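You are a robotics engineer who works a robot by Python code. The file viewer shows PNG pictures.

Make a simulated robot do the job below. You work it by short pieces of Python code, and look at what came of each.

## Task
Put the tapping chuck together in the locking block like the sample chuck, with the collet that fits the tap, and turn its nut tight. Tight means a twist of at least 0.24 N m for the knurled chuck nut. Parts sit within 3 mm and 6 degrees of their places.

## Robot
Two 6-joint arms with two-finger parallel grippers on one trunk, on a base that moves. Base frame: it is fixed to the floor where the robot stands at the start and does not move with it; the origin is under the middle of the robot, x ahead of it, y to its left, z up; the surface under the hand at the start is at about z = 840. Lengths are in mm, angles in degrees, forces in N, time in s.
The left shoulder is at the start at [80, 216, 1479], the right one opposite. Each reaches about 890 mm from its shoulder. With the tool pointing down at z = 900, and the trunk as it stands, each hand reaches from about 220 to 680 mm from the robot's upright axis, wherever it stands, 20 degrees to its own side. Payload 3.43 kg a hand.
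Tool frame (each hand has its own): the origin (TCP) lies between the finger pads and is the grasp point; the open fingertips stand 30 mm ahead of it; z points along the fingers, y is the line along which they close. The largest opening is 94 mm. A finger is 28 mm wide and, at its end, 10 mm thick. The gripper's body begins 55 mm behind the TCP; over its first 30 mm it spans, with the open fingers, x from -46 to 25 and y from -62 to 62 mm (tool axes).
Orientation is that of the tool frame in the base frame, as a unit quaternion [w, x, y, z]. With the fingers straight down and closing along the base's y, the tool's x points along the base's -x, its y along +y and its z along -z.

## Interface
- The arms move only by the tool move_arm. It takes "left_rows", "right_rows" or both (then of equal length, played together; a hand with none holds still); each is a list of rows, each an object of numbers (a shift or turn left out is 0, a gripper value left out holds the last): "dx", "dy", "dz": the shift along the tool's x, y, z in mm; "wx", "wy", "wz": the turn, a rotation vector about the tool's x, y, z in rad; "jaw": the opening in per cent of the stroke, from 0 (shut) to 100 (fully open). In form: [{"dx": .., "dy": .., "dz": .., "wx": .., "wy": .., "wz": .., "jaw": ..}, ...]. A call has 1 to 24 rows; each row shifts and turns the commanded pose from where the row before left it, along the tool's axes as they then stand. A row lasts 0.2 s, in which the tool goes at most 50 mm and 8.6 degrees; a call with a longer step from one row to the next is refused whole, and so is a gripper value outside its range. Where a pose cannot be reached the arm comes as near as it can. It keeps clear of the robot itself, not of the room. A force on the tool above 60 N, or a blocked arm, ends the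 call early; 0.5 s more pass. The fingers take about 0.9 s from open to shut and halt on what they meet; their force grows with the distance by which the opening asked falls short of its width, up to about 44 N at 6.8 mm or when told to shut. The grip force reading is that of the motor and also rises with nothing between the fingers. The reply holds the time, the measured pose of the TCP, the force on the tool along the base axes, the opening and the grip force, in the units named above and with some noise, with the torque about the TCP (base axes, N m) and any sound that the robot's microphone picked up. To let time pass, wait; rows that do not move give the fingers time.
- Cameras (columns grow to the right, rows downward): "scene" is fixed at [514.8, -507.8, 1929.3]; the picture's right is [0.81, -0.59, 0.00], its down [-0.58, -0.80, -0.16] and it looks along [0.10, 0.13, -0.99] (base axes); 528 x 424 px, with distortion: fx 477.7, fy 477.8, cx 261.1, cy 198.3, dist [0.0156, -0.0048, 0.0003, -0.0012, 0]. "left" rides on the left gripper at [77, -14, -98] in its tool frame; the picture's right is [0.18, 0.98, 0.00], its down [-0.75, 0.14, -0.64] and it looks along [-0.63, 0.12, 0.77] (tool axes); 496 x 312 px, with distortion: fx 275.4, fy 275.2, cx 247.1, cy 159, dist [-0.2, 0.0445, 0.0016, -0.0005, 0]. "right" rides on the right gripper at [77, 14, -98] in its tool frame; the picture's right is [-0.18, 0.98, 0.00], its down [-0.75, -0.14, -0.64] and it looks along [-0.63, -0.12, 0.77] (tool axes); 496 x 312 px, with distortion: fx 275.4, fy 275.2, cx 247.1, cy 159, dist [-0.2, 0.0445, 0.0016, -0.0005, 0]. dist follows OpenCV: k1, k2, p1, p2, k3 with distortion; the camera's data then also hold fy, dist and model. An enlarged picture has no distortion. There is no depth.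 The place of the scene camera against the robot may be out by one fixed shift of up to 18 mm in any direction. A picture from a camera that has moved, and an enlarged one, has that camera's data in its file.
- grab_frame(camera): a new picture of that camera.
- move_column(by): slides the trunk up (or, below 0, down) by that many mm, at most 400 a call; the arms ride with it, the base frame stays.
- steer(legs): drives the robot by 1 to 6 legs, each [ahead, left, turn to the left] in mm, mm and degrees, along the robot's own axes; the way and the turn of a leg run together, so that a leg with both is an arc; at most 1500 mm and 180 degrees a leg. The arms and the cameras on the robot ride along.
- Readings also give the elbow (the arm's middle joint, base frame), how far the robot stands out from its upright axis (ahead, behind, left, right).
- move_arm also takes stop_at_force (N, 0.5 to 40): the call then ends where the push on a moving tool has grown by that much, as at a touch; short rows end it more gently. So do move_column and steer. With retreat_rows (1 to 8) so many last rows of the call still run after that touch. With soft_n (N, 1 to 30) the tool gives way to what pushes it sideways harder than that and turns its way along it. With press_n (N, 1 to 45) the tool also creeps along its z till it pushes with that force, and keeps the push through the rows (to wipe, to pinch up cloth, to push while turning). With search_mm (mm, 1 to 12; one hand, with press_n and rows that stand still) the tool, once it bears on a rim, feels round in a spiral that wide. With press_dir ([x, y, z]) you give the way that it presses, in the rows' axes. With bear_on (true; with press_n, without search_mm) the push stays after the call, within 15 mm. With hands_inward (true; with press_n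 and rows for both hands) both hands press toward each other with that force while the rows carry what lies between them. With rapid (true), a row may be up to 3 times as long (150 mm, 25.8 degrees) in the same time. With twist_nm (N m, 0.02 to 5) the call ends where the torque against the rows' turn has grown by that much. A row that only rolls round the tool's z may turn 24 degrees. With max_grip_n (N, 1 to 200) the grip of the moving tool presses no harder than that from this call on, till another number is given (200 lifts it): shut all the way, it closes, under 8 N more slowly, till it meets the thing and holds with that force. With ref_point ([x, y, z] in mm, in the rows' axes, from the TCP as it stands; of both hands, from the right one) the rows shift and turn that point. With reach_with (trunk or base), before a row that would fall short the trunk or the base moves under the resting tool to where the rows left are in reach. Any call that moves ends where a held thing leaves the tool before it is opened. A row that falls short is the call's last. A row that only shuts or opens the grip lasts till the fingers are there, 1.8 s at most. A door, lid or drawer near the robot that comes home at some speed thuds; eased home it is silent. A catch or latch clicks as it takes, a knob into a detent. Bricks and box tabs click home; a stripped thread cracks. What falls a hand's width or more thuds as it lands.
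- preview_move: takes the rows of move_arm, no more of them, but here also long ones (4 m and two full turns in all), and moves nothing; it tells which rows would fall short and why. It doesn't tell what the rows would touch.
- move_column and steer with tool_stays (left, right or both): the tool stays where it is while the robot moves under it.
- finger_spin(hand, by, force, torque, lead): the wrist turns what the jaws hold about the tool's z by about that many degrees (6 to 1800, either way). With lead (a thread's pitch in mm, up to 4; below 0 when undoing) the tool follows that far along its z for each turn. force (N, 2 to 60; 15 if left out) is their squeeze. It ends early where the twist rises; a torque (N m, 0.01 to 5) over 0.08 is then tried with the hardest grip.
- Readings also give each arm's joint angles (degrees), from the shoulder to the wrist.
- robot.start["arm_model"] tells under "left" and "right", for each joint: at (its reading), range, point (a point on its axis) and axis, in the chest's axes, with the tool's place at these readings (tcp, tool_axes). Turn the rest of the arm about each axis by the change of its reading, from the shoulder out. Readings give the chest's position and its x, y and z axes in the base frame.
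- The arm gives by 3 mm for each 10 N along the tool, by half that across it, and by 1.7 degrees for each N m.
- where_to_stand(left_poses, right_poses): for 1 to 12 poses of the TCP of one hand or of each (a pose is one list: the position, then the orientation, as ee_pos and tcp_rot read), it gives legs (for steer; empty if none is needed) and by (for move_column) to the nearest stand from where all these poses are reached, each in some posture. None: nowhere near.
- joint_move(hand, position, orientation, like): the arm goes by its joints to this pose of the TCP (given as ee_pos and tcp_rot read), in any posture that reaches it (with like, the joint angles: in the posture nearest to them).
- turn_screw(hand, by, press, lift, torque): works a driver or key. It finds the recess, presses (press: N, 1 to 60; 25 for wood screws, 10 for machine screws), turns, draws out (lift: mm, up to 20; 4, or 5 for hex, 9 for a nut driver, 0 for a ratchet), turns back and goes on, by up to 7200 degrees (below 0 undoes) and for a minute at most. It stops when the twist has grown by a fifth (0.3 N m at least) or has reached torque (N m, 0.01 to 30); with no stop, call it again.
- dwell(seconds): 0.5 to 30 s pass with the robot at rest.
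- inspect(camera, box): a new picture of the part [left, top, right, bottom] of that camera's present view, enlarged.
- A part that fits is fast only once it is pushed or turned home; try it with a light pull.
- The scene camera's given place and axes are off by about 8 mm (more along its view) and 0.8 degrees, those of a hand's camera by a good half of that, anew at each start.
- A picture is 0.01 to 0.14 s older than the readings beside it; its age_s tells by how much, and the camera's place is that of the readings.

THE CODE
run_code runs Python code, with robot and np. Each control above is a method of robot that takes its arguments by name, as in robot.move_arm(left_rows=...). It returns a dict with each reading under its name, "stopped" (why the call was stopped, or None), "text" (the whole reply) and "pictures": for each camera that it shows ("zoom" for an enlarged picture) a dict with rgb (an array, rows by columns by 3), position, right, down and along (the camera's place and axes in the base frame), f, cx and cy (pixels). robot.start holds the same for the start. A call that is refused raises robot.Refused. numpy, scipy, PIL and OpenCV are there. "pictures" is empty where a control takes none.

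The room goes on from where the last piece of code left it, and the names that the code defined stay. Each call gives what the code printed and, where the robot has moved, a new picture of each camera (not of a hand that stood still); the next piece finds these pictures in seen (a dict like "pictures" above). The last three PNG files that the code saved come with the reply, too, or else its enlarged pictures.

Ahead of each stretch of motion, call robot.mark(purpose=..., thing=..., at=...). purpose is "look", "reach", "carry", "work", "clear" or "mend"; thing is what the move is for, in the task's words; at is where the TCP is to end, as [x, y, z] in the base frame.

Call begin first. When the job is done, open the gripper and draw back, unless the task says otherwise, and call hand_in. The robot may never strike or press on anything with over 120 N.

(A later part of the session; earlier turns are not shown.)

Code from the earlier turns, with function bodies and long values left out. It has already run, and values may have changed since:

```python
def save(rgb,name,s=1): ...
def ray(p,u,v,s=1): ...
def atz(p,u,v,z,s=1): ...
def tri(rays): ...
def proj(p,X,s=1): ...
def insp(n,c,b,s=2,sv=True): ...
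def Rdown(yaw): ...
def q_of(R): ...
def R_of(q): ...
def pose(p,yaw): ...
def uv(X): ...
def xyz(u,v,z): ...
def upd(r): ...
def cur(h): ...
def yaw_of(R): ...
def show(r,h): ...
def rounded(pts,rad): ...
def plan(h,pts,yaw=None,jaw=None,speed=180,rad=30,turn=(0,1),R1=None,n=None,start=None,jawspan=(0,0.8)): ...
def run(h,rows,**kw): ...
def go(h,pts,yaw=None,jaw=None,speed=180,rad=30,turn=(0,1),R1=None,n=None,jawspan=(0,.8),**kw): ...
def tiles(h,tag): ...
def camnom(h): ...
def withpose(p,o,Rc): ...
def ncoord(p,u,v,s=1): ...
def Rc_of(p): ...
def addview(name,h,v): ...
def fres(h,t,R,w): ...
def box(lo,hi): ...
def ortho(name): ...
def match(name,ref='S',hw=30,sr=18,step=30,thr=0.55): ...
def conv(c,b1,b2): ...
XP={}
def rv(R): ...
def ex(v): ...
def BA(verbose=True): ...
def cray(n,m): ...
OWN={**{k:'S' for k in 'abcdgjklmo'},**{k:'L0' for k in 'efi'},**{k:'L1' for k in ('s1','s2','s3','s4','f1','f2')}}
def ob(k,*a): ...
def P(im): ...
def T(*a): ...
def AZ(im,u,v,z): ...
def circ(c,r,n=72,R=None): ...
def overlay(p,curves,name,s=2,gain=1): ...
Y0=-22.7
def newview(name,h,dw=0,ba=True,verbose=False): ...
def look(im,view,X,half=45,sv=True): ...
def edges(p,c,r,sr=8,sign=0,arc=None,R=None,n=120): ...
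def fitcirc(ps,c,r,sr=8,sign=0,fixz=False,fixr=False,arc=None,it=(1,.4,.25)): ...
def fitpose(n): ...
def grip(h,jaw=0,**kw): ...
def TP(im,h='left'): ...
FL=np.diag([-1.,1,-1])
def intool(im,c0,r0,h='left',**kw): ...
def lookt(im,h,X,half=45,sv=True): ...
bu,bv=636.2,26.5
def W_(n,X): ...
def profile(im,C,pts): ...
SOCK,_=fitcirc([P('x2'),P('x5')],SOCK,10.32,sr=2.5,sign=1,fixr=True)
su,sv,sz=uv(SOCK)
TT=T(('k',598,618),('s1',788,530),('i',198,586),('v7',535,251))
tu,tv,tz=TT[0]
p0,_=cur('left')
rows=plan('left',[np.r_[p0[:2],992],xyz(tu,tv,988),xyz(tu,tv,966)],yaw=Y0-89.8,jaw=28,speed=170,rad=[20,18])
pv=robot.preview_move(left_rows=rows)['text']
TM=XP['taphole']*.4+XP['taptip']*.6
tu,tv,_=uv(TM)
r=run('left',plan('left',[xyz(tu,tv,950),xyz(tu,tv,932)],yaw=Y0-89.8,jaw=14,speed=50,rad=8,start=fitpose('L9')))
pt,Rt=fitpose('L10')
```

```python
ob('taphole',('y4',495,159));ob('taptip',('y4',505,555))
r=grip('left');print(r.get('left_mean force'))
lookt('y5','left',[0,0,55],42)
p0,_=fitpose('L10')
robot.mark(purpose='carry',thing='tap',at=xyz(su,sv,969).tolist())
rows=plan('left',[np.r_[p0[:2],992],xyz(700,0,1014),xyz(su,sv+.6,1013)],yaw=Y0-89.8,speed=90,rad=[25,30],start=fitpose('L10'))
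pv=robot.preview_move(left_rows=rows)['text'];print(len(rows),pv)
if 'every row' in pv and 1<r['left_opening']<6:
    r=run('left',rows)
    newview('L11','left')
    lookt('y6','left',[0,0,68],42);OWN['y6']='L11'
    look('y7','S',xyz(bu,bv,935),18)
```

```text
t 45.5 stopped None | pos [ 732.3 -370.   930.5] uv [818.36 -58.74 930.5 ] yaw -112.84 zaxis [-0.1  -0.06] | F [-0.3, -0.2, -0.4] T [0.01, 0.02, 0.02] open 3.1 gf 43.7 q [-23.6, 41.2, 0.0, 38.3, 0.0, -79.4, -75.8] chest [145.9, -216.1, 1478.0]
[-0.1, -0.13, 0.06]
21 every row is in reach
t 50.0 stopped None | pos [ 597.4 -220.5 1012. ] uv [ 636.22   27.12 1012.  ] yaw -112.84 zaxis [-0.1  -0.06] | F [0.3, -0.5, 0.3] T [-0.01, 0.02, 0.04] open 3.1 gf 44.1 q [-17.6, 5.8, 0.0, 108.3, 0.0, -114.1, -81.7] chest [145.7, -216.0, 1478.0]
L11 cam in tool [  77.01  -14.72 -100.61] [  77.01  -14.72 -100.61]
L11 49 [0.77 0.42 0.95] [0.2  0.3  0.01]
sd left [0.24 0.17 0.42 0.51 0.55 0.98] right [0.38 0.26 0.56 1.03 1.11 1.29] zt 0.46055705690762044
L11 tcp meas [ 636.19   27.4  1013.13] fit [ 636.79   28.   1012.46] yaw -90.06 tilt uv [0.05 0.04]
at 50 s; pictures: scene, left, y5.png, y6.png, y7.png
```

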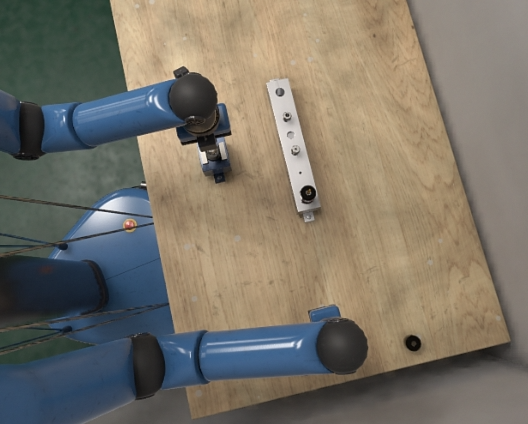

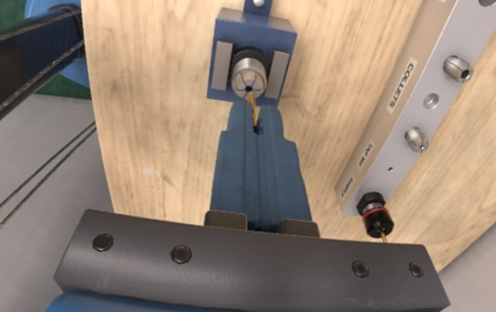

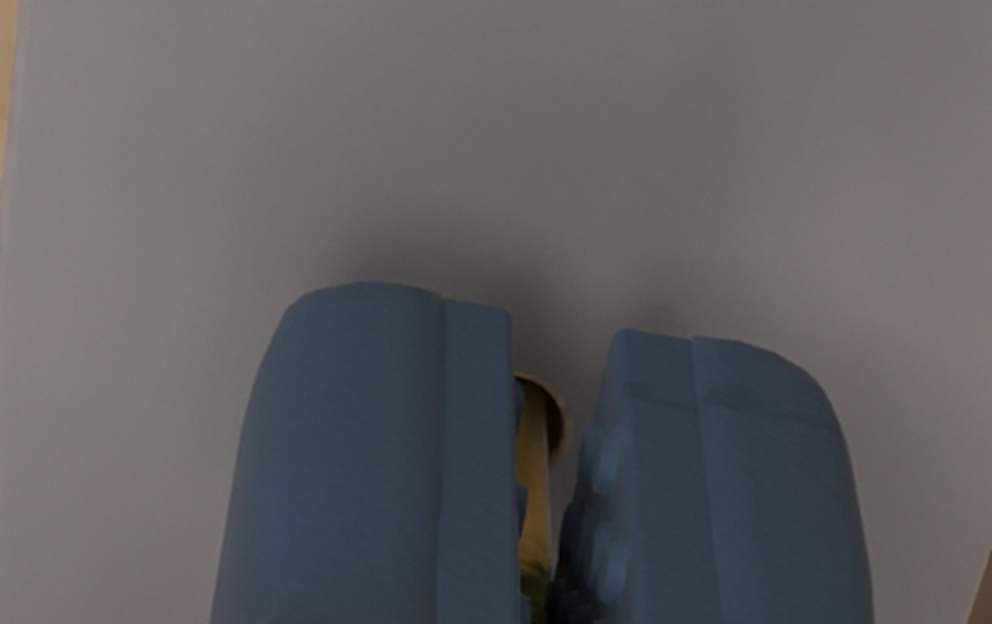

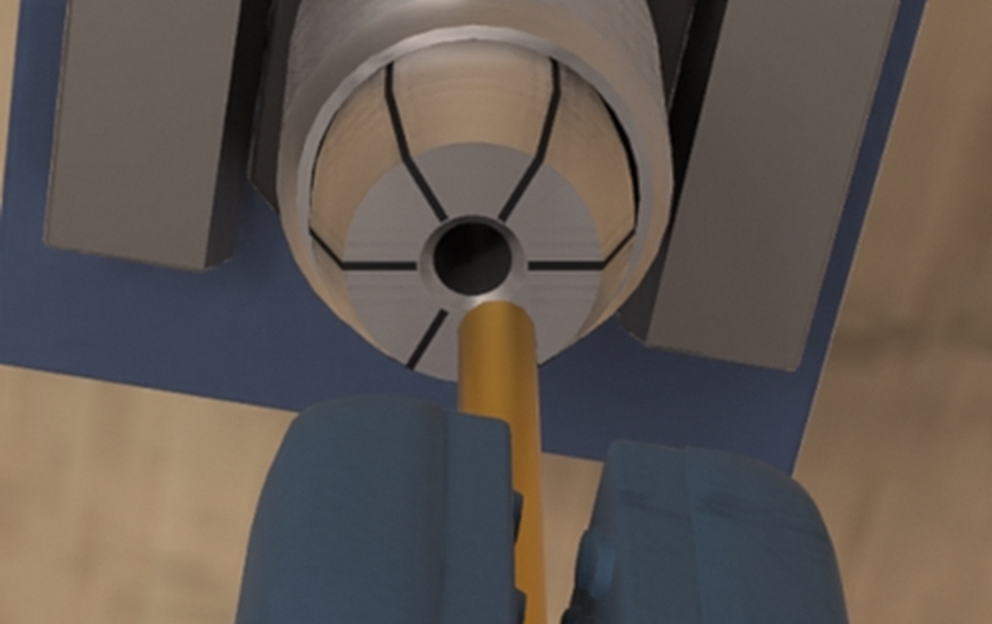

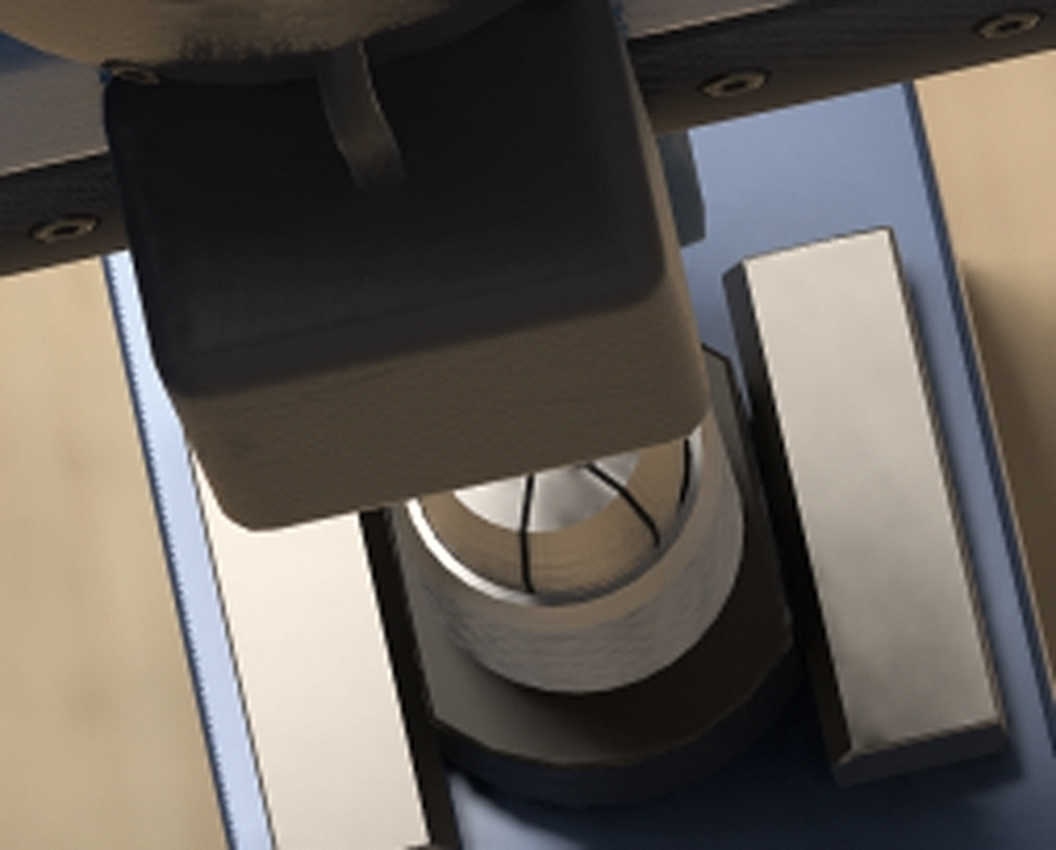

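```python
look('y8','L11',xyz(817,-112,925),50)
look('y9','L11',xyz(636,30,895),75)
SOCK,_=fitcirc([P('x2'),P('y6')],SOCK,10.32,sr=2.5,fixr=True,sign=0)
for z in (932,933,934,935): print(z,AZ('y6',472,266,z))
print('slit',T(('y6',409,367),('y7',525,531)))
for z in (64,66,67,68,70): print(z,FL@atz(TP('y6'),497,301,-z,2),FL@atz(TP('y6'),459,345,-z+2,2),FL@atz(TP('y6'),537,342,-z+2,2))
pt,Rt=fitpose('L11');print('socket in tool',Rt.T@(SOCK-pt))
overlay(TP('y6'),[circ(FL@np.array([-.6,0,65]),2.25,24),circ(FL@np.array([-.6,0,67]),1.6,24)],'y6o.png')
```

```text
circle [635.96  26.11 924.47] r 10.32 n [107, 70] med px 0.20
932 [635.96  25.19 932.  ]
933 [635.86  25.66 933.  ]
934 [635.77  26.12 934.  ]
935 [635.68  26.59 935.  ]
slit (array([633.25,  18.5 , 933.34]), [0.01, 0.01])
64 [ 3.03 -0.66 64.  ] [ 1.   -2.44 62.  ] [ 1.98  1.79 62.  ]
66 [ 2.07 -0.45 66.  ] [ 0.   -2.25 64.  ] [ 0.99  2.03 64.  ]
67 [ 1.59 -0.35 67.  ] [-0.49 -2.16 65.  ] [ 0.5   2.15 65.  ]
68 [ 1.11 -0.25 68.  ] [-0.99 -2.06 66.  ] [ 0.01  2.27 66.  ]
70 [ 0.15 -0.04 70.  ] [-1.99 -1.87 68.  ] [-0.97  2.51 68.  ]
socket in tool [-1.96 -0.9  87.99]
at 50 s; pictures: y8.png, y9.png, y6o.png
```

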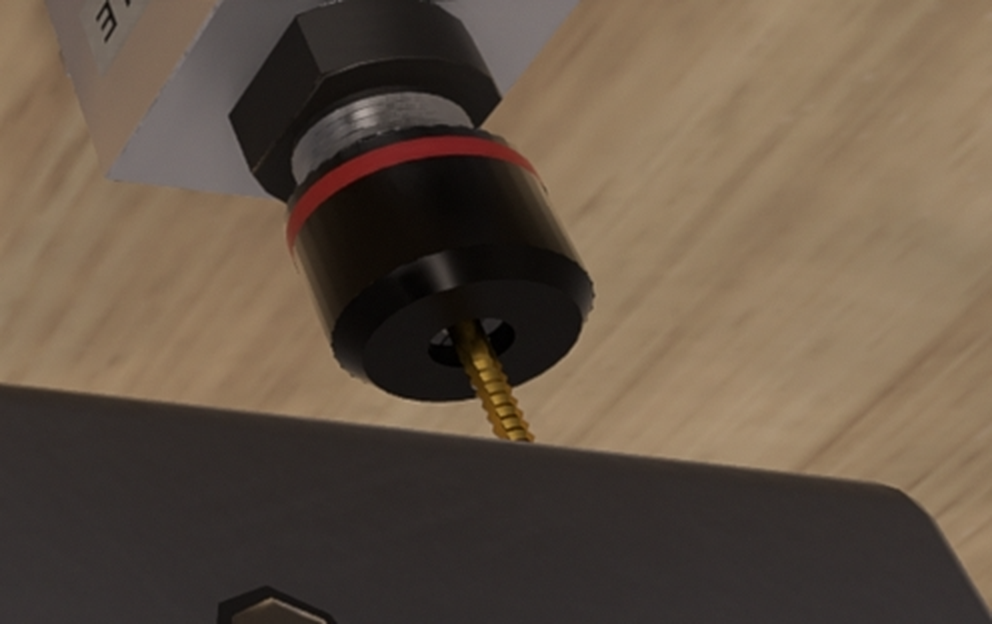

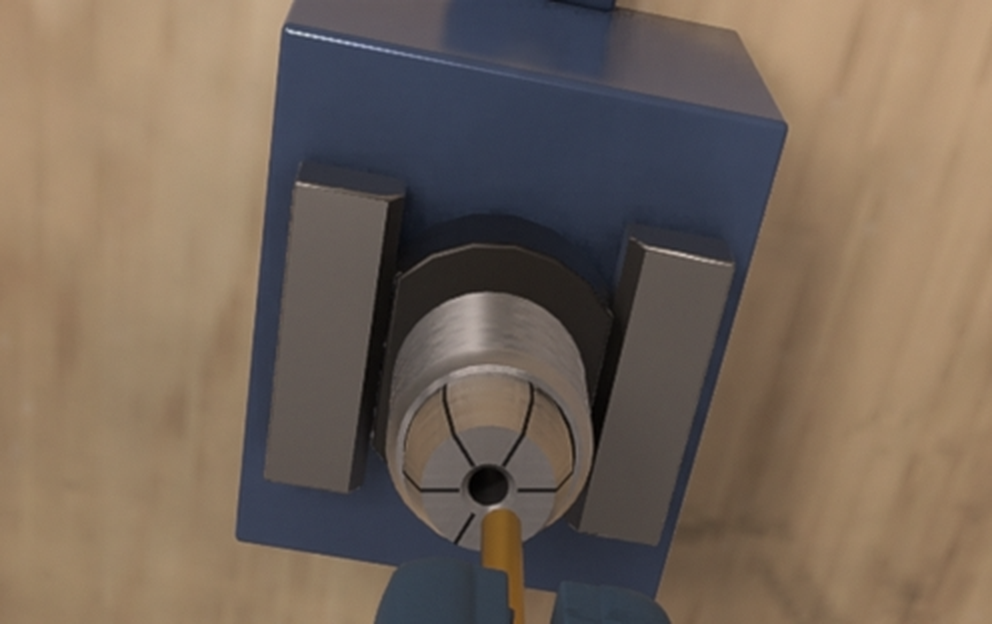

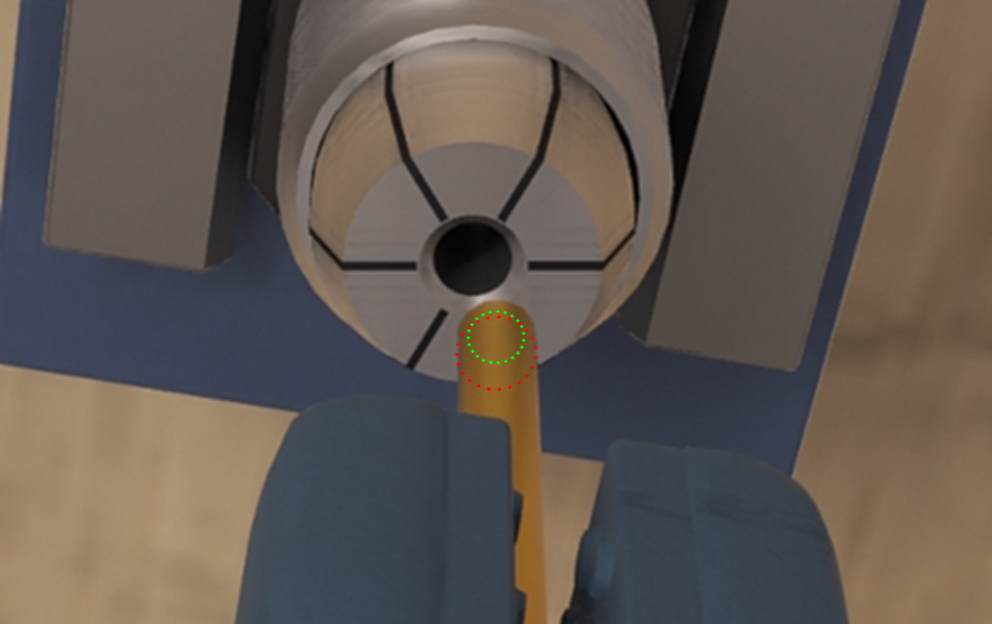

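```python
ob('blkBL',('y9',236,540));ob('blkTR',('y9',787,125));ob('blkTL',('y9',283,27));ob('rackBR',('y8',106,178));ob('samplehole',('y8',472,343))
BA(False)
SOCK,_=fitcirc([P('x2'),P('y6')],SOCK,10.32,sr=2.5,fixr=True,sign=0)
BORE=atz(P('y6'),472,266,933.6,2);print(uv(BORE))
pt,Rt=fitpose('L11');e=Rt.T@(BORE-pt);print(e)
TE=np.array([-.6,0,67.7])
d=e-TE-[0,0,2.5]
r=run('left',[dict(dx=float(d[0]*a),dy=float(d[1]*a),dz=float(d[2]*b)) for a,b in [(.4,.15),(.4,.35),(.2,.35),(0,.15)]])
newview('L12','left')
lookt('y10','left',[0,0,68],42);OWN['y10']='L12'
pt,Rt=fitpose('L12');print(Rt.T@(BORE-pt)-TE)
```

```text
sd left [0.23 0.17 0.42 0.5  0.55 0.98] right [0.38 0.26 0.55 1.03 1.11 1.3 ] zt 0.4587699975670266
circle [636.01  26.08 924.16] r 10.32 n [107, 70] med px 0.25
[635.8   26.02 933.6 ]
[-2.25 -1.03 79.09]
t 51.2 stopped None | pos [ 596.4 -221.8 1004.8] uv [ 635.8    25.54 1004.8 ] yaw -112.84 zaxis [-0.1  -0.06] | F [0.1, 0.6, 1.1] T [-0.01, 0.01, -0.01] open 3.1 gf 44.6 q [-18.0, 5.4, 0.0, 107.2, 0.0, -112.6, -81.3] chest [145.8, -216.1, 1478.0]
L12 cam in tool [ 75.03 -14.53 -98.71] [ 75.03 -14.53 -98.71]
L12 43 [0.1  0.52 0.95] [0.13 0.27 0.01]
sd left [0.23 0.16 0.42 0.5  0.53 0.97] right [0.37 0.26 0.55 1.03 1.11 1.29] zt 0.45667535166657525
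L12 tcp meas [ 635.9    24.87 1004.95] fit [ 636.14   25.37 1004.25] yaw -90.07 tilt uv [0.03 0.06]
[ 1.17 -0.38  2.95]
at 51 s; pictures: scene, left, y10.png
```

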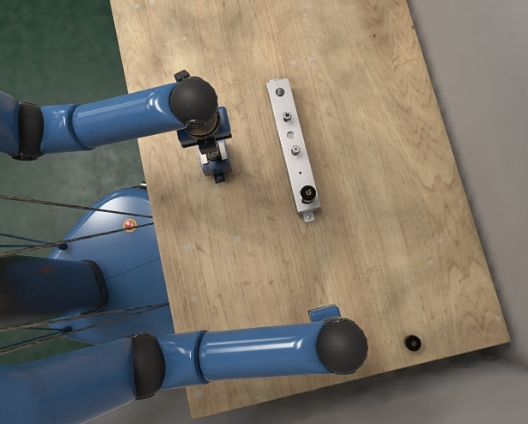

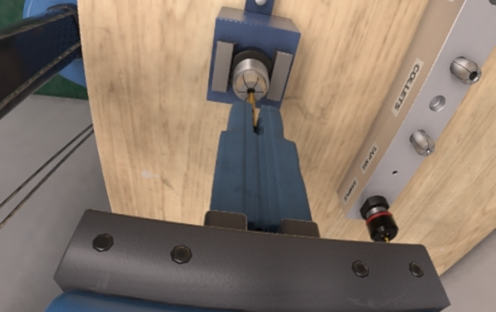

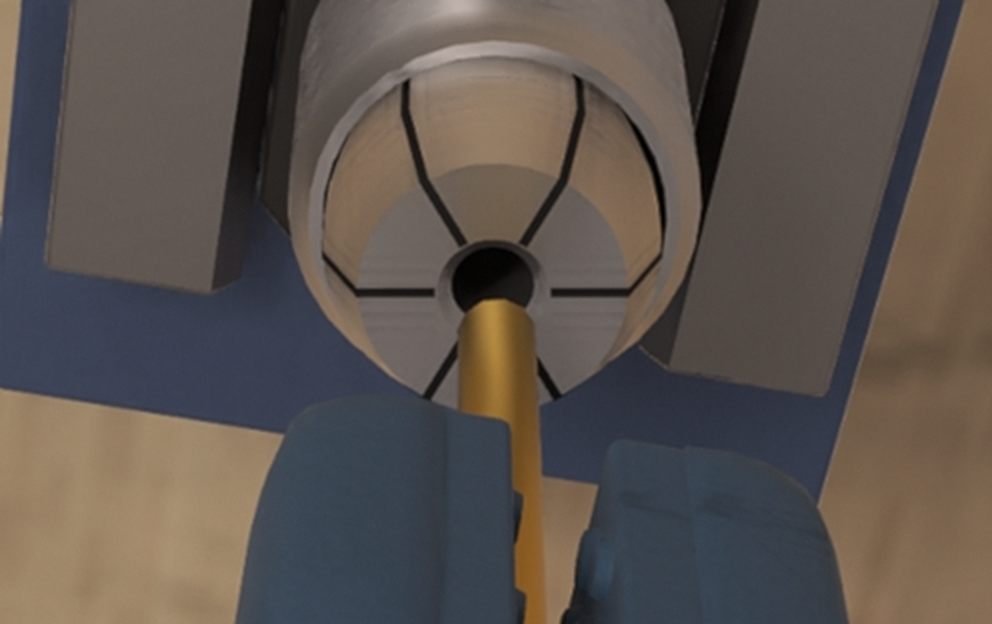

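```python
e=FL@atz(TP('y10'),493,293,-70.65,2)-TE;print(e)
r=run('left',[dict(dx=float(e[0]*.45),dy=float(e[1]*.5),dz=.9)]*2)
newview('L13','left')
lookt('y11','left',[0,0,68],42);OWN['y11']='L13'
pt,Rt=fitpose('L13');print(Rt.T@(BORE-pt)-TE)
```

```text
[ 0.9  -0.31  2.95]
t 51.8 stopped None | pos [ 595.3 -219.7 1002.8] uv [ 633.97   27.05 1002.8 ] yaw -112.84 zaxis [-0.1  -0.06] | F [-1.0, 0.7, 0.3] T [0.01, -0.01, -0.01] open 3.1 gf 44.0 q [-17.8, 5.3, 0.0, 107.0, 0.0, -112.3, -81.5] chest [145.7, -216.1, 1478.0]
L13 cam in tool [ 76.39 -13.37 -98.11] [ 76.39 -13.37 -98.11]
L13 44 [ 0.81 -0.81  0.95] [0.2  0.32 0.02]
sd left [0.23 0.16 0.42 0.5  0.52 0.95] right [0.37 0.26 0.55 1.03 1.11 1.29] zt 0.4544842583840489
L13 tcp meas [ 634.61   27.02 1002.68] fit [ 635.35   26.64 1002.28] yaw -90.02 tilt uv [ 0.01 -0.02]
[-0.    0.44  0.98]
at 52 s; pictures: scene, y11.png
```

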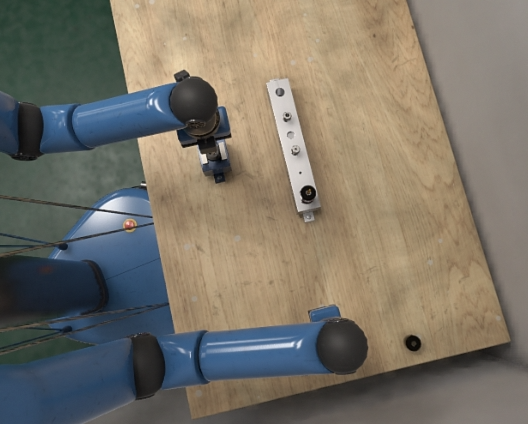

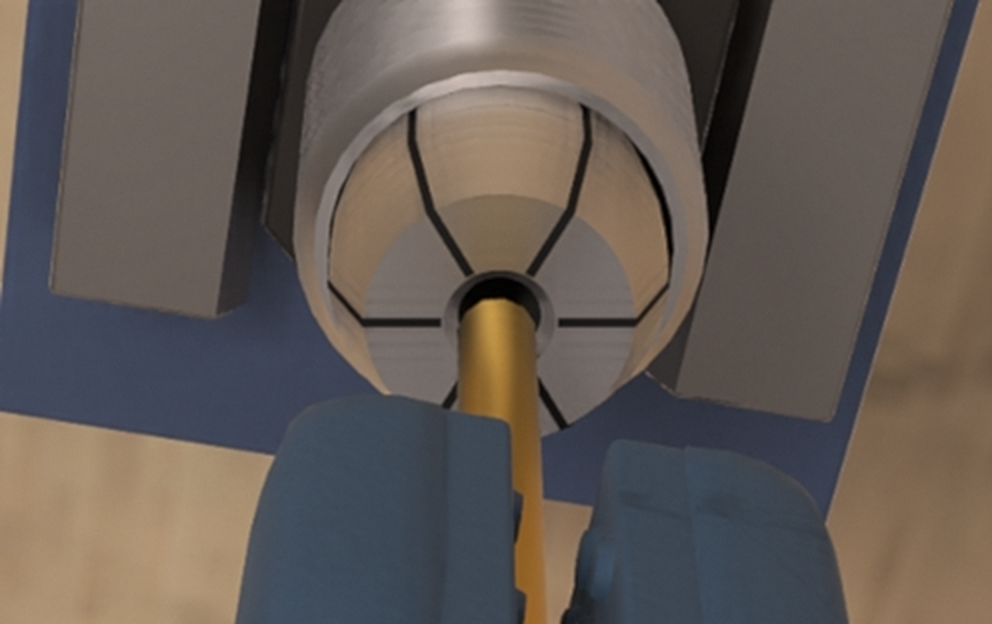

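```python
print(FL@atz(TP('y11'),499,323,-68.7,2)-TE)
rows=[dict(dz=1.,dy=.15),dict(dz=1.),dict(dz=1.5),dict(dz=2.)]+[dict(dz=3.5)]*6+[dict(dz=3.),dict(dz=2.),dict(dz=2.),dict(dz=1.)]
r=run('left',rows,stop_at_force=4)
lookt('y12','left',[0,0,50],60)
```

```text
[0.08 0.22 1.  ]
t 54.9 stopped None | pos [ 595.3 -221.1  969.2] uv [634.51  25.76 969.2 ] yaw -112.84 zaxis [-0.1  -0.06] | F [-0.5, -1.0, 2.4] T [0.02, 0.04, -0.03] open 3.1 gf 44.3 q [-17.9, 4.0, 0.0, 102.4, 0.0, -106.4, -81.4] chest [145.8, -216.3, 1478.0]
at 55 s; pictures: scene, left, y12.png
```

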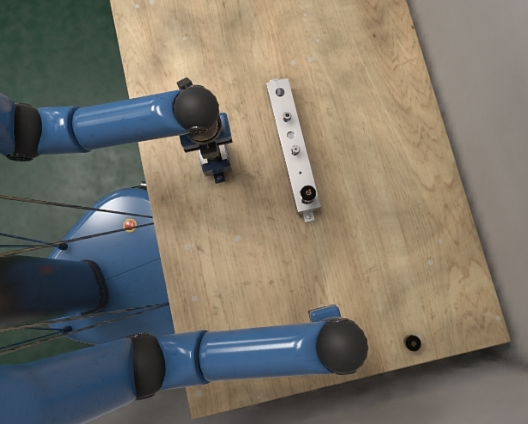

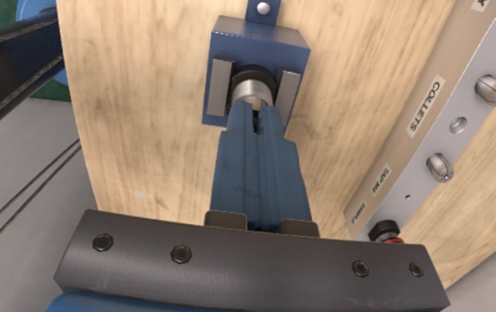

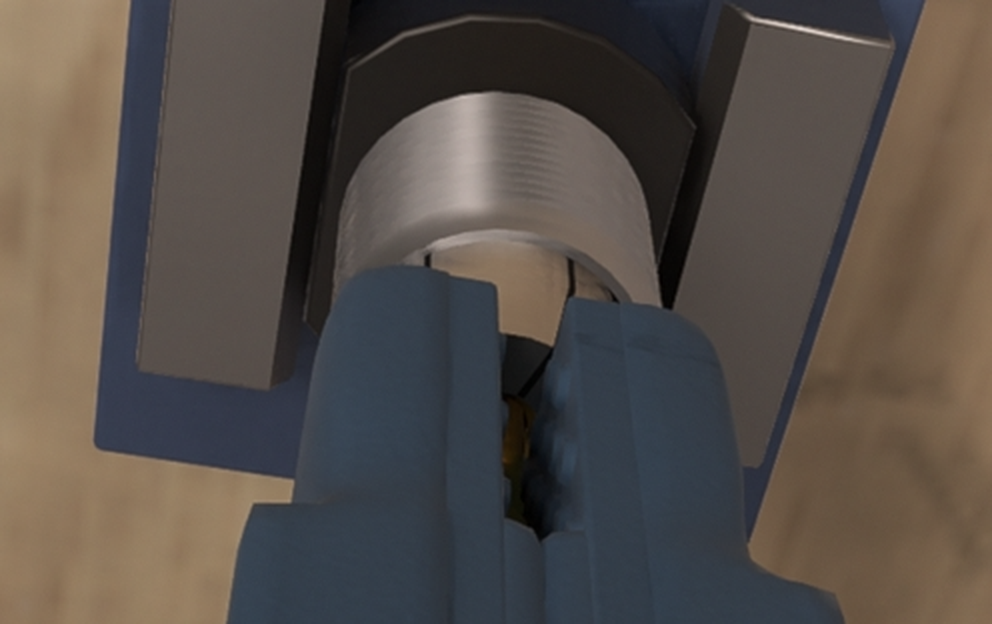

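```python
look('n1','R1',xyz(972,-475,850),42)
print('nut scene',[AZ('d',511,418,z) for z in (860,862,864)])
robot.mark(purpose='clear',thing='tap',at=xyz(836,258,1145).tolist())
r=grip('left',26)
lrows=plan('left',[xyz(635.5,26.3,1010),xyz(745,130,1052),xyz(836,258,1145)],jaw=26,speed=190,rad=[9,50])
rrows=plan('right',[xyz(930,-464,1005)],yaw=Y0,jaw=56,n=len(lrows))
pv=robot.preview_move(left_rows=lrows,right_rows=rrows)['text'];print(len(lrows),len(rrows),pv)
if 'every row' in pv and r['left_opening']>20:
    r=upd(robot.move_arm(left_rows=lrows,right_rows=rrows));show(r,'left');show(r,'right')
    newview('R2','right')
    look('n2','R2',xyz(972,-475,850),42)
    look('z1','S',xyz(bu,bv,935),18)
```

```text
nut scene [array([ 971.29, -473.61,  860.  ]), array([ 970.73, -473.23,  862.  ]), array([ 970.18, -472.84,  864.  ])]
t 55.7 stopped None | pos [ 595.5 -221.1  968.8] uv [634.7   25.83 968.8 ] yaw -112.84 zaxis [-0.1  -0.06] | F [0.5, 0.2, 0.0] T [0.05, 0.01, -0.01] open 26.2 gf 0.1 q [-17.9, 4.1, 0.0, 102.3, 0.0, -106.4, -81.4] chest [145.8, -216.1, 1478.0]
15 15 every row is in reach
t 59.1 stopped None | pos [ 870.5  -83.3 1142.8] uv [ 835.22  259.08 1142.8 ] yaw -112.84 zaxis [-0.1  -0.06] | F [-0.1, 0.9, -0.2] T [0.03, 0.03, -0.02] open 26.2 gf 0.0 q [7.9, 47.6, 0.0, 65.0, 0.0, -112.6, -107.2] chest [146.1, -216.1, 1478.0]
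t 59.1 stopped None | pos [ 678.2 -787.4 1007. ] uv [ 929.53 -464.69 1007.  ] yaw -22.84 zaxis [ 0.22 -0.05] | F [0.8, 0.3, -0.3] T [-0.02, -0.01, 0.01] open 56.0 gf 0.0 q [20.7, 48.2, 0.0, 38.7, 0.1, -86.8, -11.3] chest [146.1, -216.1, 1478.0]
R2 cam in tool [ 76.89  15.81 -97.59] [ 76.89  15.81 -97.59]
R2 132 [1.24 0.49 0.97] [0.19 0.26 0.01]
sd left [0.22 0.16 0.41 0.5  0.52 0.86] right [0.35 0.24 0.52 0.88 0.96 1.09] zt 0.44959142086542836
R2 tcp meas [ 929.36 -463.9  1006.63] fit [ 929.65 -463.74 1006.08] yaw -0.15 tilt uv [0.14 0.06]
at 59 s; pictures: scene, right, left, n1.png, n2.png, z1.png
```

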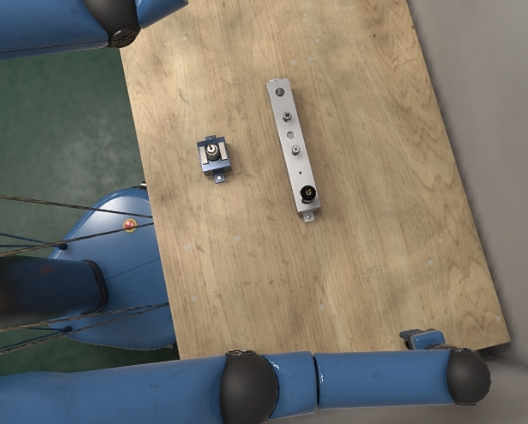

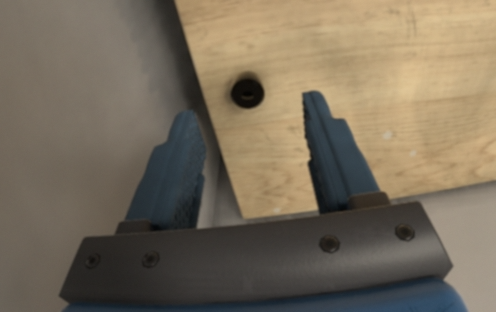

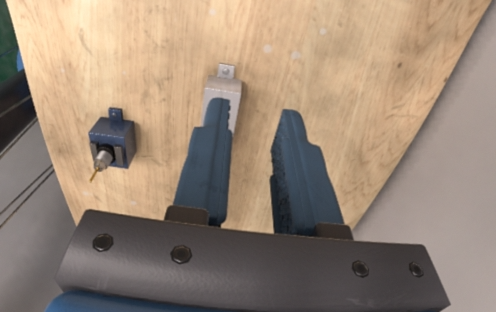

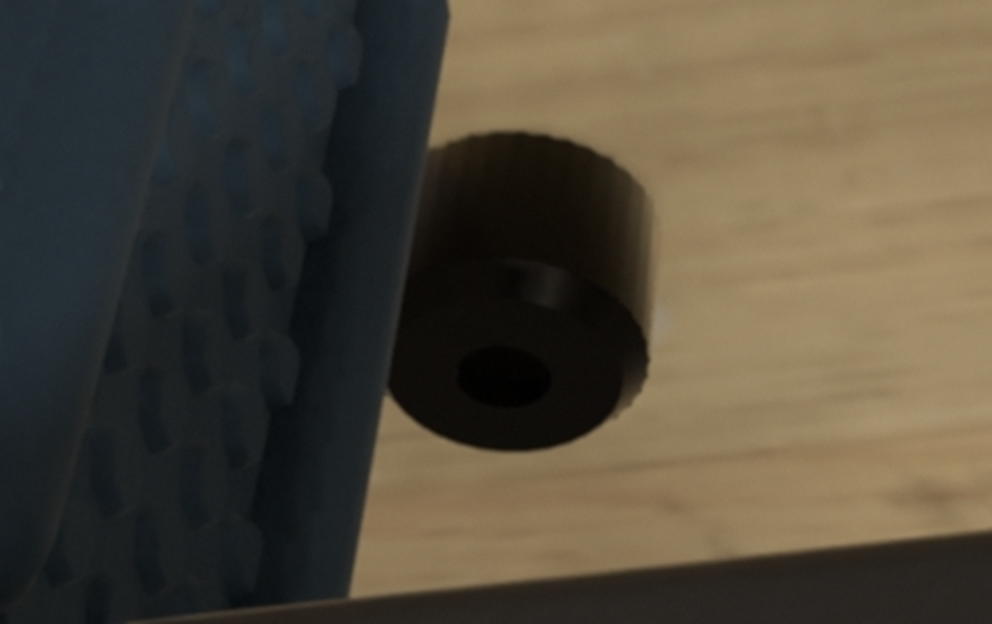

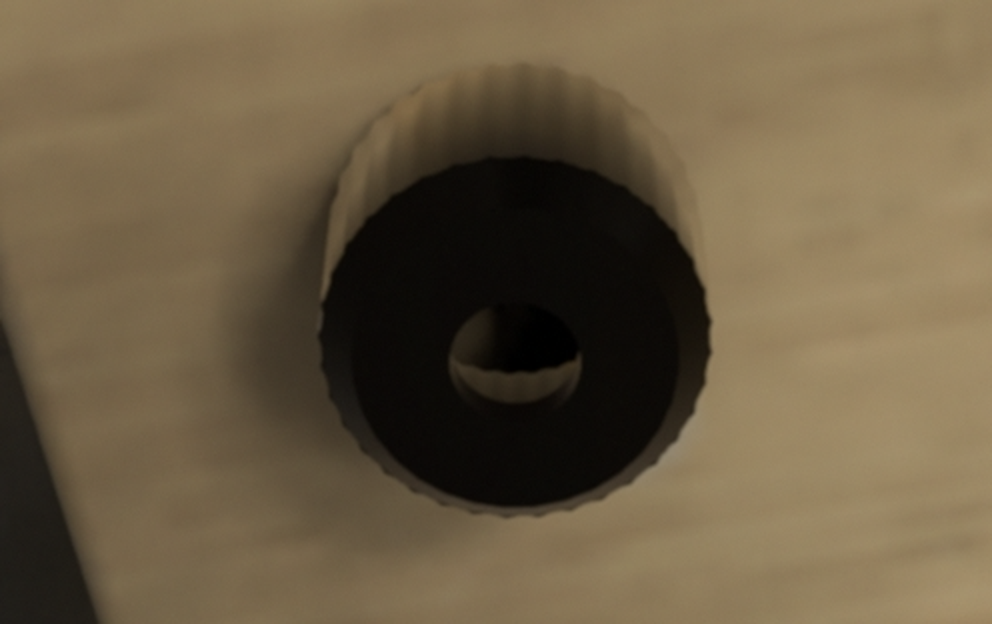

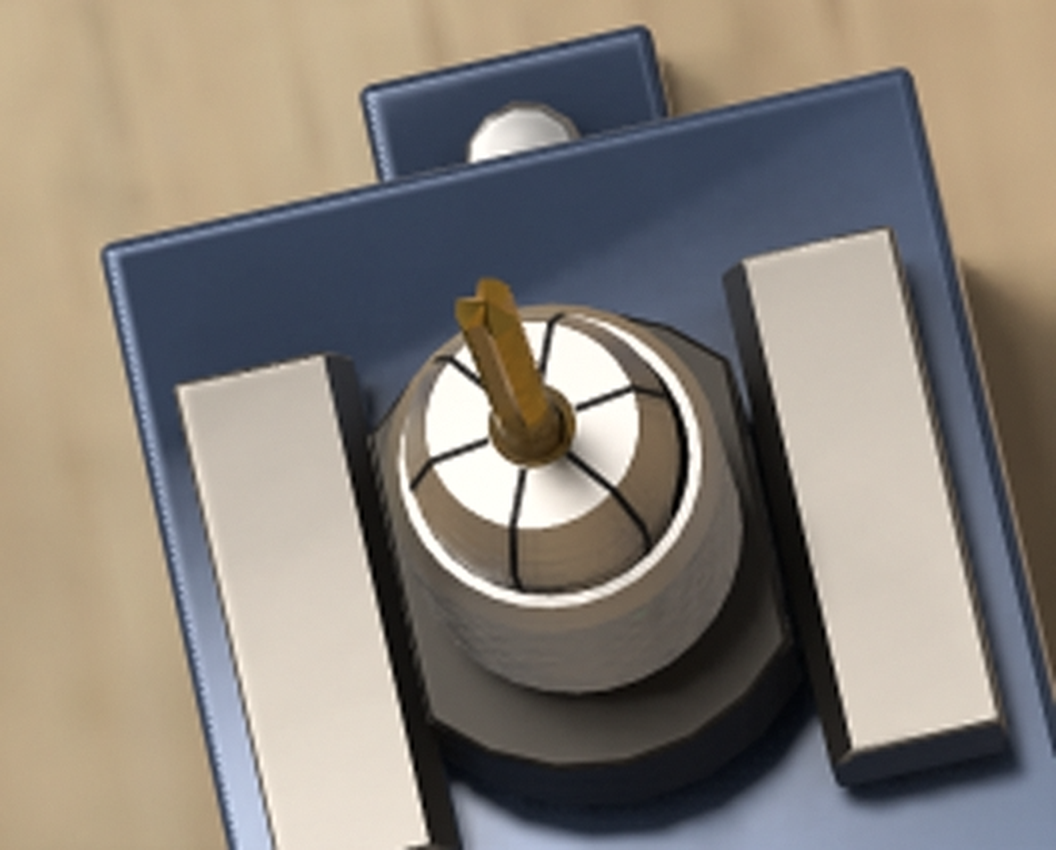

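```python
newview('L14','left',ba=False)
look('z2','L14',xyz(bu,bv,925),42)
ob('nut',('d',511,418),('n1',504,376),('n2',514,360));BA(False)
print(T(('d',511,418),('n1',504,376),('n2',514,360)))
nu,nv,nz=uv(XP['nut'])
print([AZ('n2',*p,nz-3) for p in [(319,335),(712,340),(515,156),(515,518)]])
robot.mark(purpose='reach',thing='chuck nut',at=xyz(nu,nv,875).tolist())
r=upd(robot.move_column(by=-160,tool_stays='right'));show(r,'left');show(r,'right')
zc=r['chest position'][2]
rows=plan('right',[xyz(nu,nv,zc-362)],yaw=Y0,jaw=52,speed=90)
pv=robot.preview_move(right_rows=rows)['text'];print(len(rows),pv)
if 'every row' in pv and not r['stopped']:
    r=run('right',rows)
    newview('R3','right')
    look('n3','R3',XP['nut']-[0,0,8],55)
    print(uv(cur('left')[0]))
```

```text
L14 cam in tool [  76.78  -14.51 -100.81] [  76.78  -14.51 -100.81]
L14 336 [1.44 0.14 0.97] [1.04 0.66 0.02]
L14 tcp meas [ 835.22  259.3  1143.98] fit [ 835.22  259.3  1143.98] yaw -90.07 tilt uv [-0.09 -0.  ]
sd left [0.22 0.16 0.41 0.46 0.48 0.81] right [0.35 0.23 0.51 0.87 0.95 1.06] zt 0.4332689945400059
(array([ 970.36, -472.94,  862.37]), [0.16, 0.15, 0.11])
[array([ 966.37, -489.24,  859.41]), array([ 972.95, -456.13,  859.41]), array([ 953.65, -469.79,  859.41]), array([ 986.93, -475.92,  859.41])]
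t 62.2 stopped None | pos [870.9 -82.8 985.4] uv [835.39 259.7  985.4 ] yaw -112.84 zaxis [-0.1  -0.06] | F [0.1, 0.1, 0.0] T [-0.02, 0.0, 0.02] open 26.2 gf 0.0 q [7.8, 47.7, 0.0, 64.9, 0.0, -112.6, -107.1] chest [146.3, -216.1, 1317.6]
t 62.2 stopped None | pos [ 677.9 -786.9 1006.9] uv [ 929.06 -464.34 1006.9 ] yaw -22.84 zaxis [ 0.22 -0.05] | F [-0.6, 0.8, -0.5] T [-0.01, -0.03, 0.01] open 56.0 gf 0.0 q [20.7, 50.7, 0.0, 62.9, 0.1, -113.4, -11.2] chest [146.3, -216.1, 1317.6]
6 every row is in reach
t 63.9 stopped None | pos [ 713.9 -810.6  953.5] uv [ 971.42 -472.31  953.5 ] yaw -22.48 zaxis [0.04 0.22] | F [0.2, -1.2, 1.3] T [-0.02, 0.05, 0.0] open 52.3 gf 0.0 q [20.8, 60.4, 0.0, 34.0, 0.1, -94.5, -11.8] chest [146.2, -216.1, 1317.6]
R3 cam in tool [ 77.91  14.28 -98.38] [ 77.91  14.28 -98.38]
R3 90 [0.29 0.96 0.97] [0.47 0.56 0.01]
sd left [0.22 0.16 0.41 0.46 0.48 0.78] right [0.34 0.22 0.49 0.79 0.87 0.97] zt 0.4326413941378054
R3 tcp meas [ 970.79 -472.32  953.57] fit [ 969.91 -472.28  953.56] yaw 0.35 tilt uv [-0.11  0.16]
[835.31 259.88 985.2 ]
at 64 s; pictures: scene, right, left, z2.png, n3.png
```

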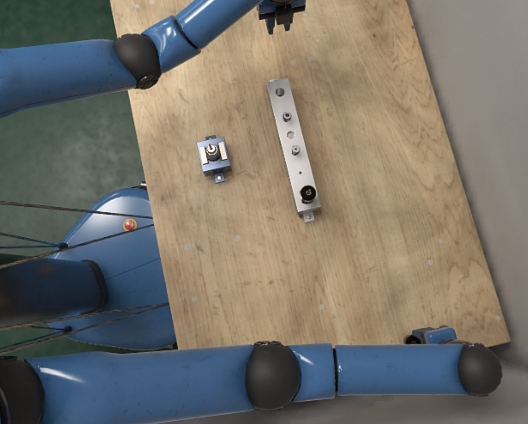

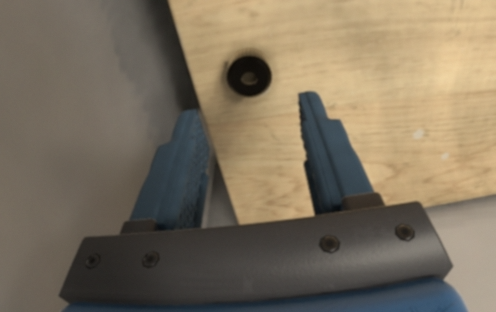

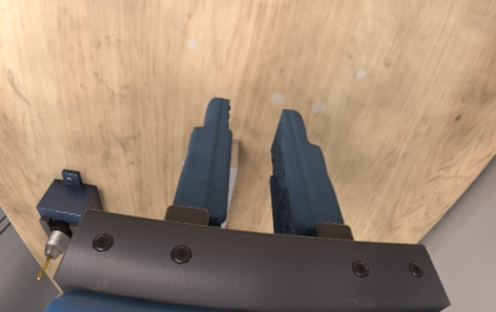

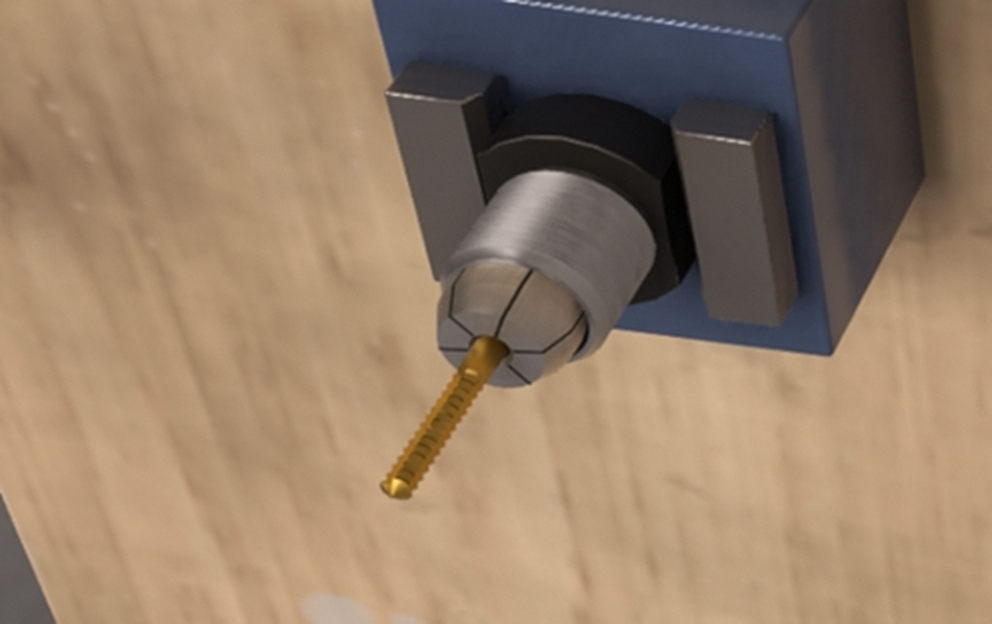

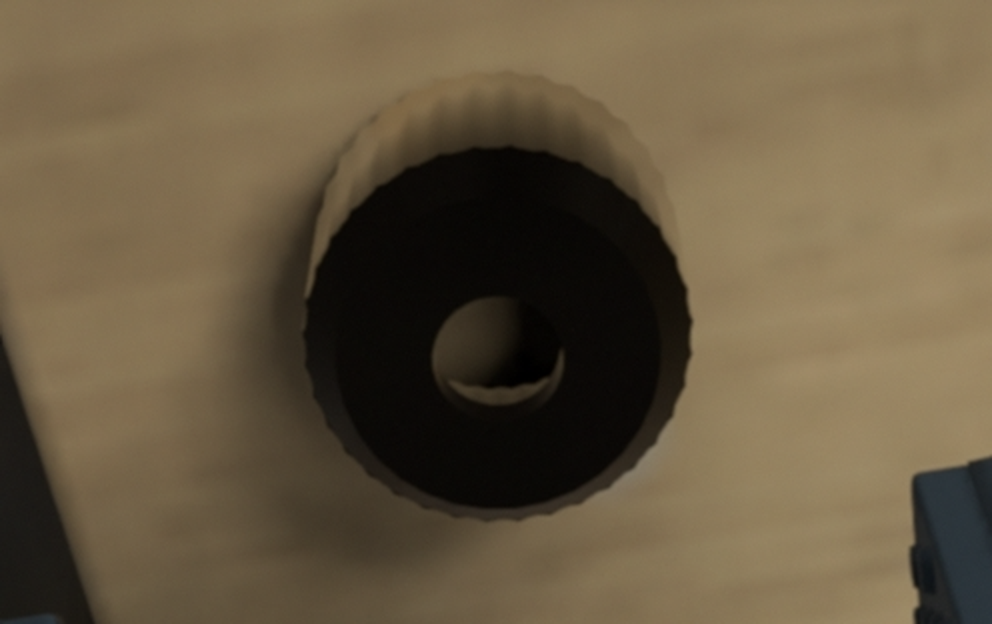

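```python
print('tap tip',T(('z1',483,302),('z2',394,491)),'collet',T(('z1',532,425),('z2',490,351)),'sample tip',T(('g',548,316),('s1',298,565)))
ob('nut',('n3',498,358))
r=upd(robot.move_column(by=-79));show(r,'left');show(r,'right')
newview('R4','right')
look('n4','R4',XP['nut']-[0,0,8],70)
pt,Rt=fitpose('R4');e=Rt.T@(XP['nut']-pt);print('nut in tool',e)
if not r['stopped'] and np.hypot(e[0],e[1])<2.5:
    r=upd(robot.move_arm(right_rows=[{'dx':float(e[0]),'dy':float(e[1]),'jaw':42},{'jaw':0}]));show(r,'right')
    lookt('n5','right',[0,0,22],70)
```

```text
tap tip (array([635.14,  26.58, 964.46]), [0.18, 0.18]) collet (array([635.34,  26.1 , 933.66]), [0.03, 0.03]) sample tip (array([ 816.9 , -112.86,  961.48]), [0.05, 0.05])
t 65.4 stopped None | pos [871.1 -82.3 906.1] uv [835.38 260.24 906.1 ] yaw -112.84 zaxis [-0.1  -0.06] | F [-0.9, 0.4, 0.7] T [0.03, -0.04, -0.01] open 26.2 gf 0.2 q [7.9, 47.7, 0.0, 64.9, 0.0, -112.6, -107.2] chest [146.0, -215.9, 1239.1]
t 65.4 stopped None | pos [ 712.3 -809.6  875.3] uv [ 969.55 -472.01  875.3 ] yaw -22.49 zaxis [0.02 0.11] | F [0.5, -0.4, -0.6] T [0.05, -0.02, 0.02] open 52.3 gf 0.1 q [20.8, 60.2, 0.0, 34.5, 0.1, -94.7, -11.8] chest [146.0, -215.9, 1239.1]
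R4 cam in tool [ 77.75  13.81 -97.74] [ 77.75  13.81 -97.74]
R4 7 [3.68 1.29 0.98] [0.17 0.25 0.  ]
sd left [0.22 0.16 0.41 0.46 0.48 0.76] right [0.33 0.22 0.49 0.78 0.86 0.95] zt 0.43174690811357314
R4 tcp meas [ 969.02 -472.17  875.04] fit [ 969.63 -472.47  875.35] yaw 0.23 tilt uv [-0.02  0.16]
nut in tool [-0.76 -0.41 12.9 ]
t 66.6 stopped None | pos [ 713.1 -811.1  874.7] uv [ 970.87 -473.08  874.7 ] yaw -22.48 zaxis [-0.09  0.13] | F [-0.2, -0.2, -0.2] T [0.01, 0.03, 0.0] open 32.9 gf 43.9 q [20.8, 60.4, 0.0, 33.9, 0.1, -94.4, -11.9] chest [146.2, -215.9, 1239.1]
at 67 s; pictures: scene, right, left, n4.png, n5.png
```

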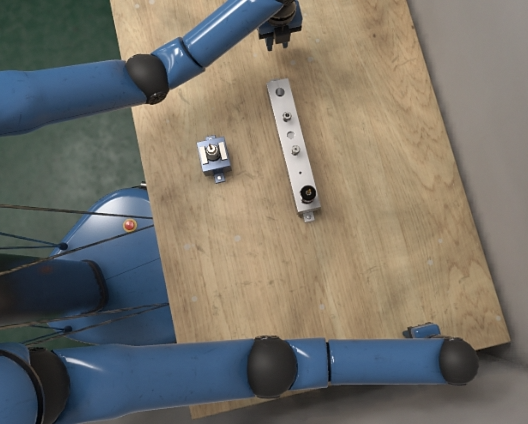

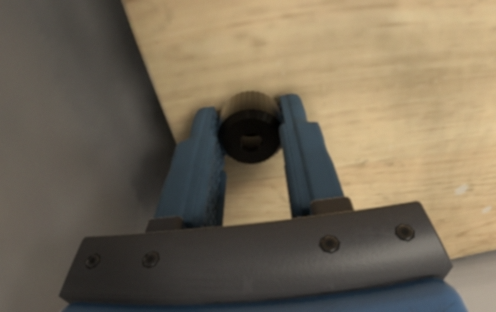

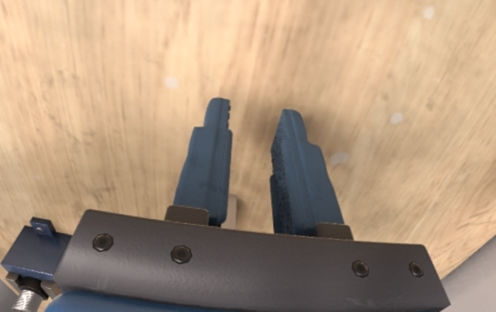

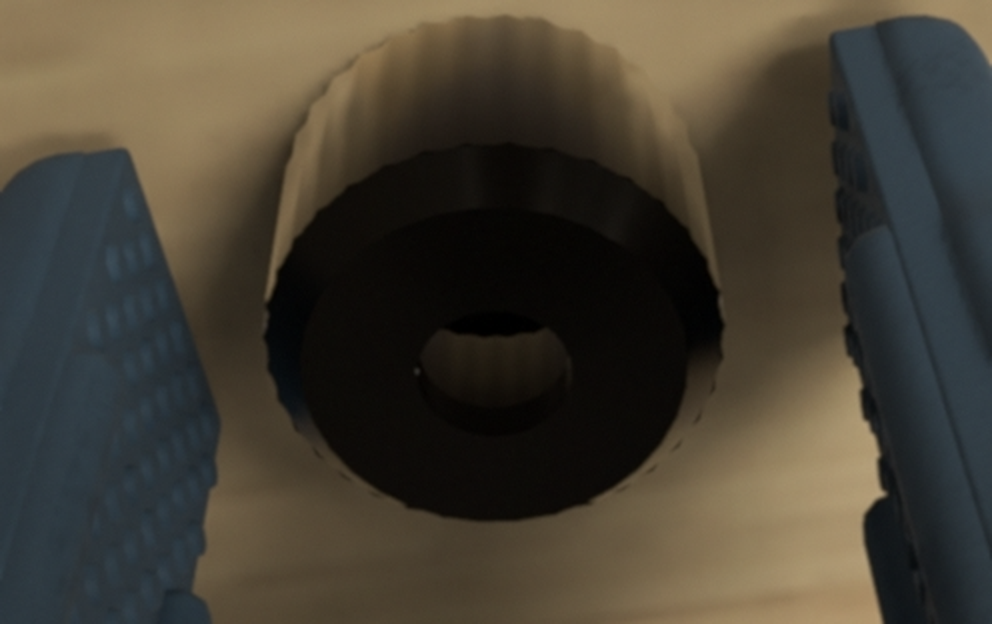

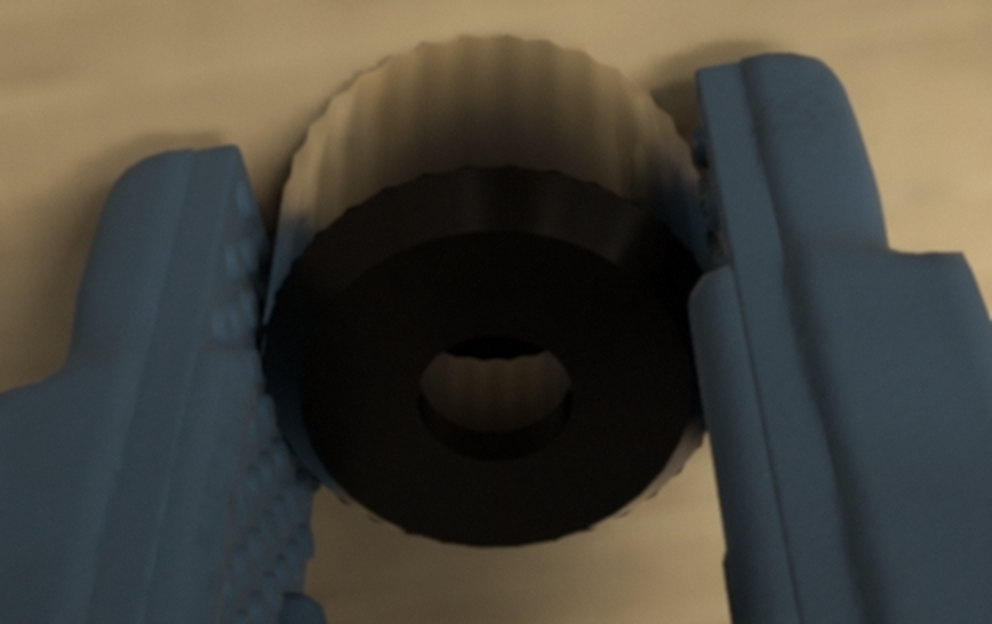

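```python
print('nut in tool',FL@atz(TP('n5','right'),496,397,-12.4,2))
robot.mark(purpose='carry',thing='chuck nut',at=xyz(635.8,26.2,958).tolist())
r=upd(robot.move_column(by=210));show(r,'right')
if not r['stopped'] and r['right_opening']>30:
    rows=plan('right',[xyz(635.6,26.3,1024),xyz(635.6,26.3,1010)],yaw=Y0+125,speed=190,rad=12,turn=(0.06,0.97))
    pv=robot.preview_move(right_rows=rows[:24])['text'];print(len(rows),pv)
    if 'every row' in pv and len(rows)<=24:
        r=run('right',rows)
        newview('R5','right')
        newview('L15','left')
        lookt('n6','right',[0,0,45],90);OWN['n6']='R5'
        look('n7','L15',xyz(bu,bv,955),50)
```

```text
nut in tool [-0.27  0.02 12.4 ]
t 69.8 stopped None | pos [ 714.2 -811.7 1083.9] uv [ 972.12 -473.21 1083.9 ] yaw -22.49 zaxis [0.02 0.11] | F [-0.1, 0.0, -1.0] T [-0.03, -0.03, 0.0] open 32.9 gf 44.1 q [20.8, 60.5, 0.0, 33.9, 0.1, -94.4, -11.9] chest [147.6, -215.2, 1449.6]
24 right hand would fall short: row 10, 11, 13 (row 10: joint 5 at its end (1 is at the shoulder); short by 36.0 mm and 8.0 degrees; another posture of the arm reaches the last pose; with reach_with the robot looks for a place from which the rows are in reach)
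at 70 s; pictures: scene, right, left
```

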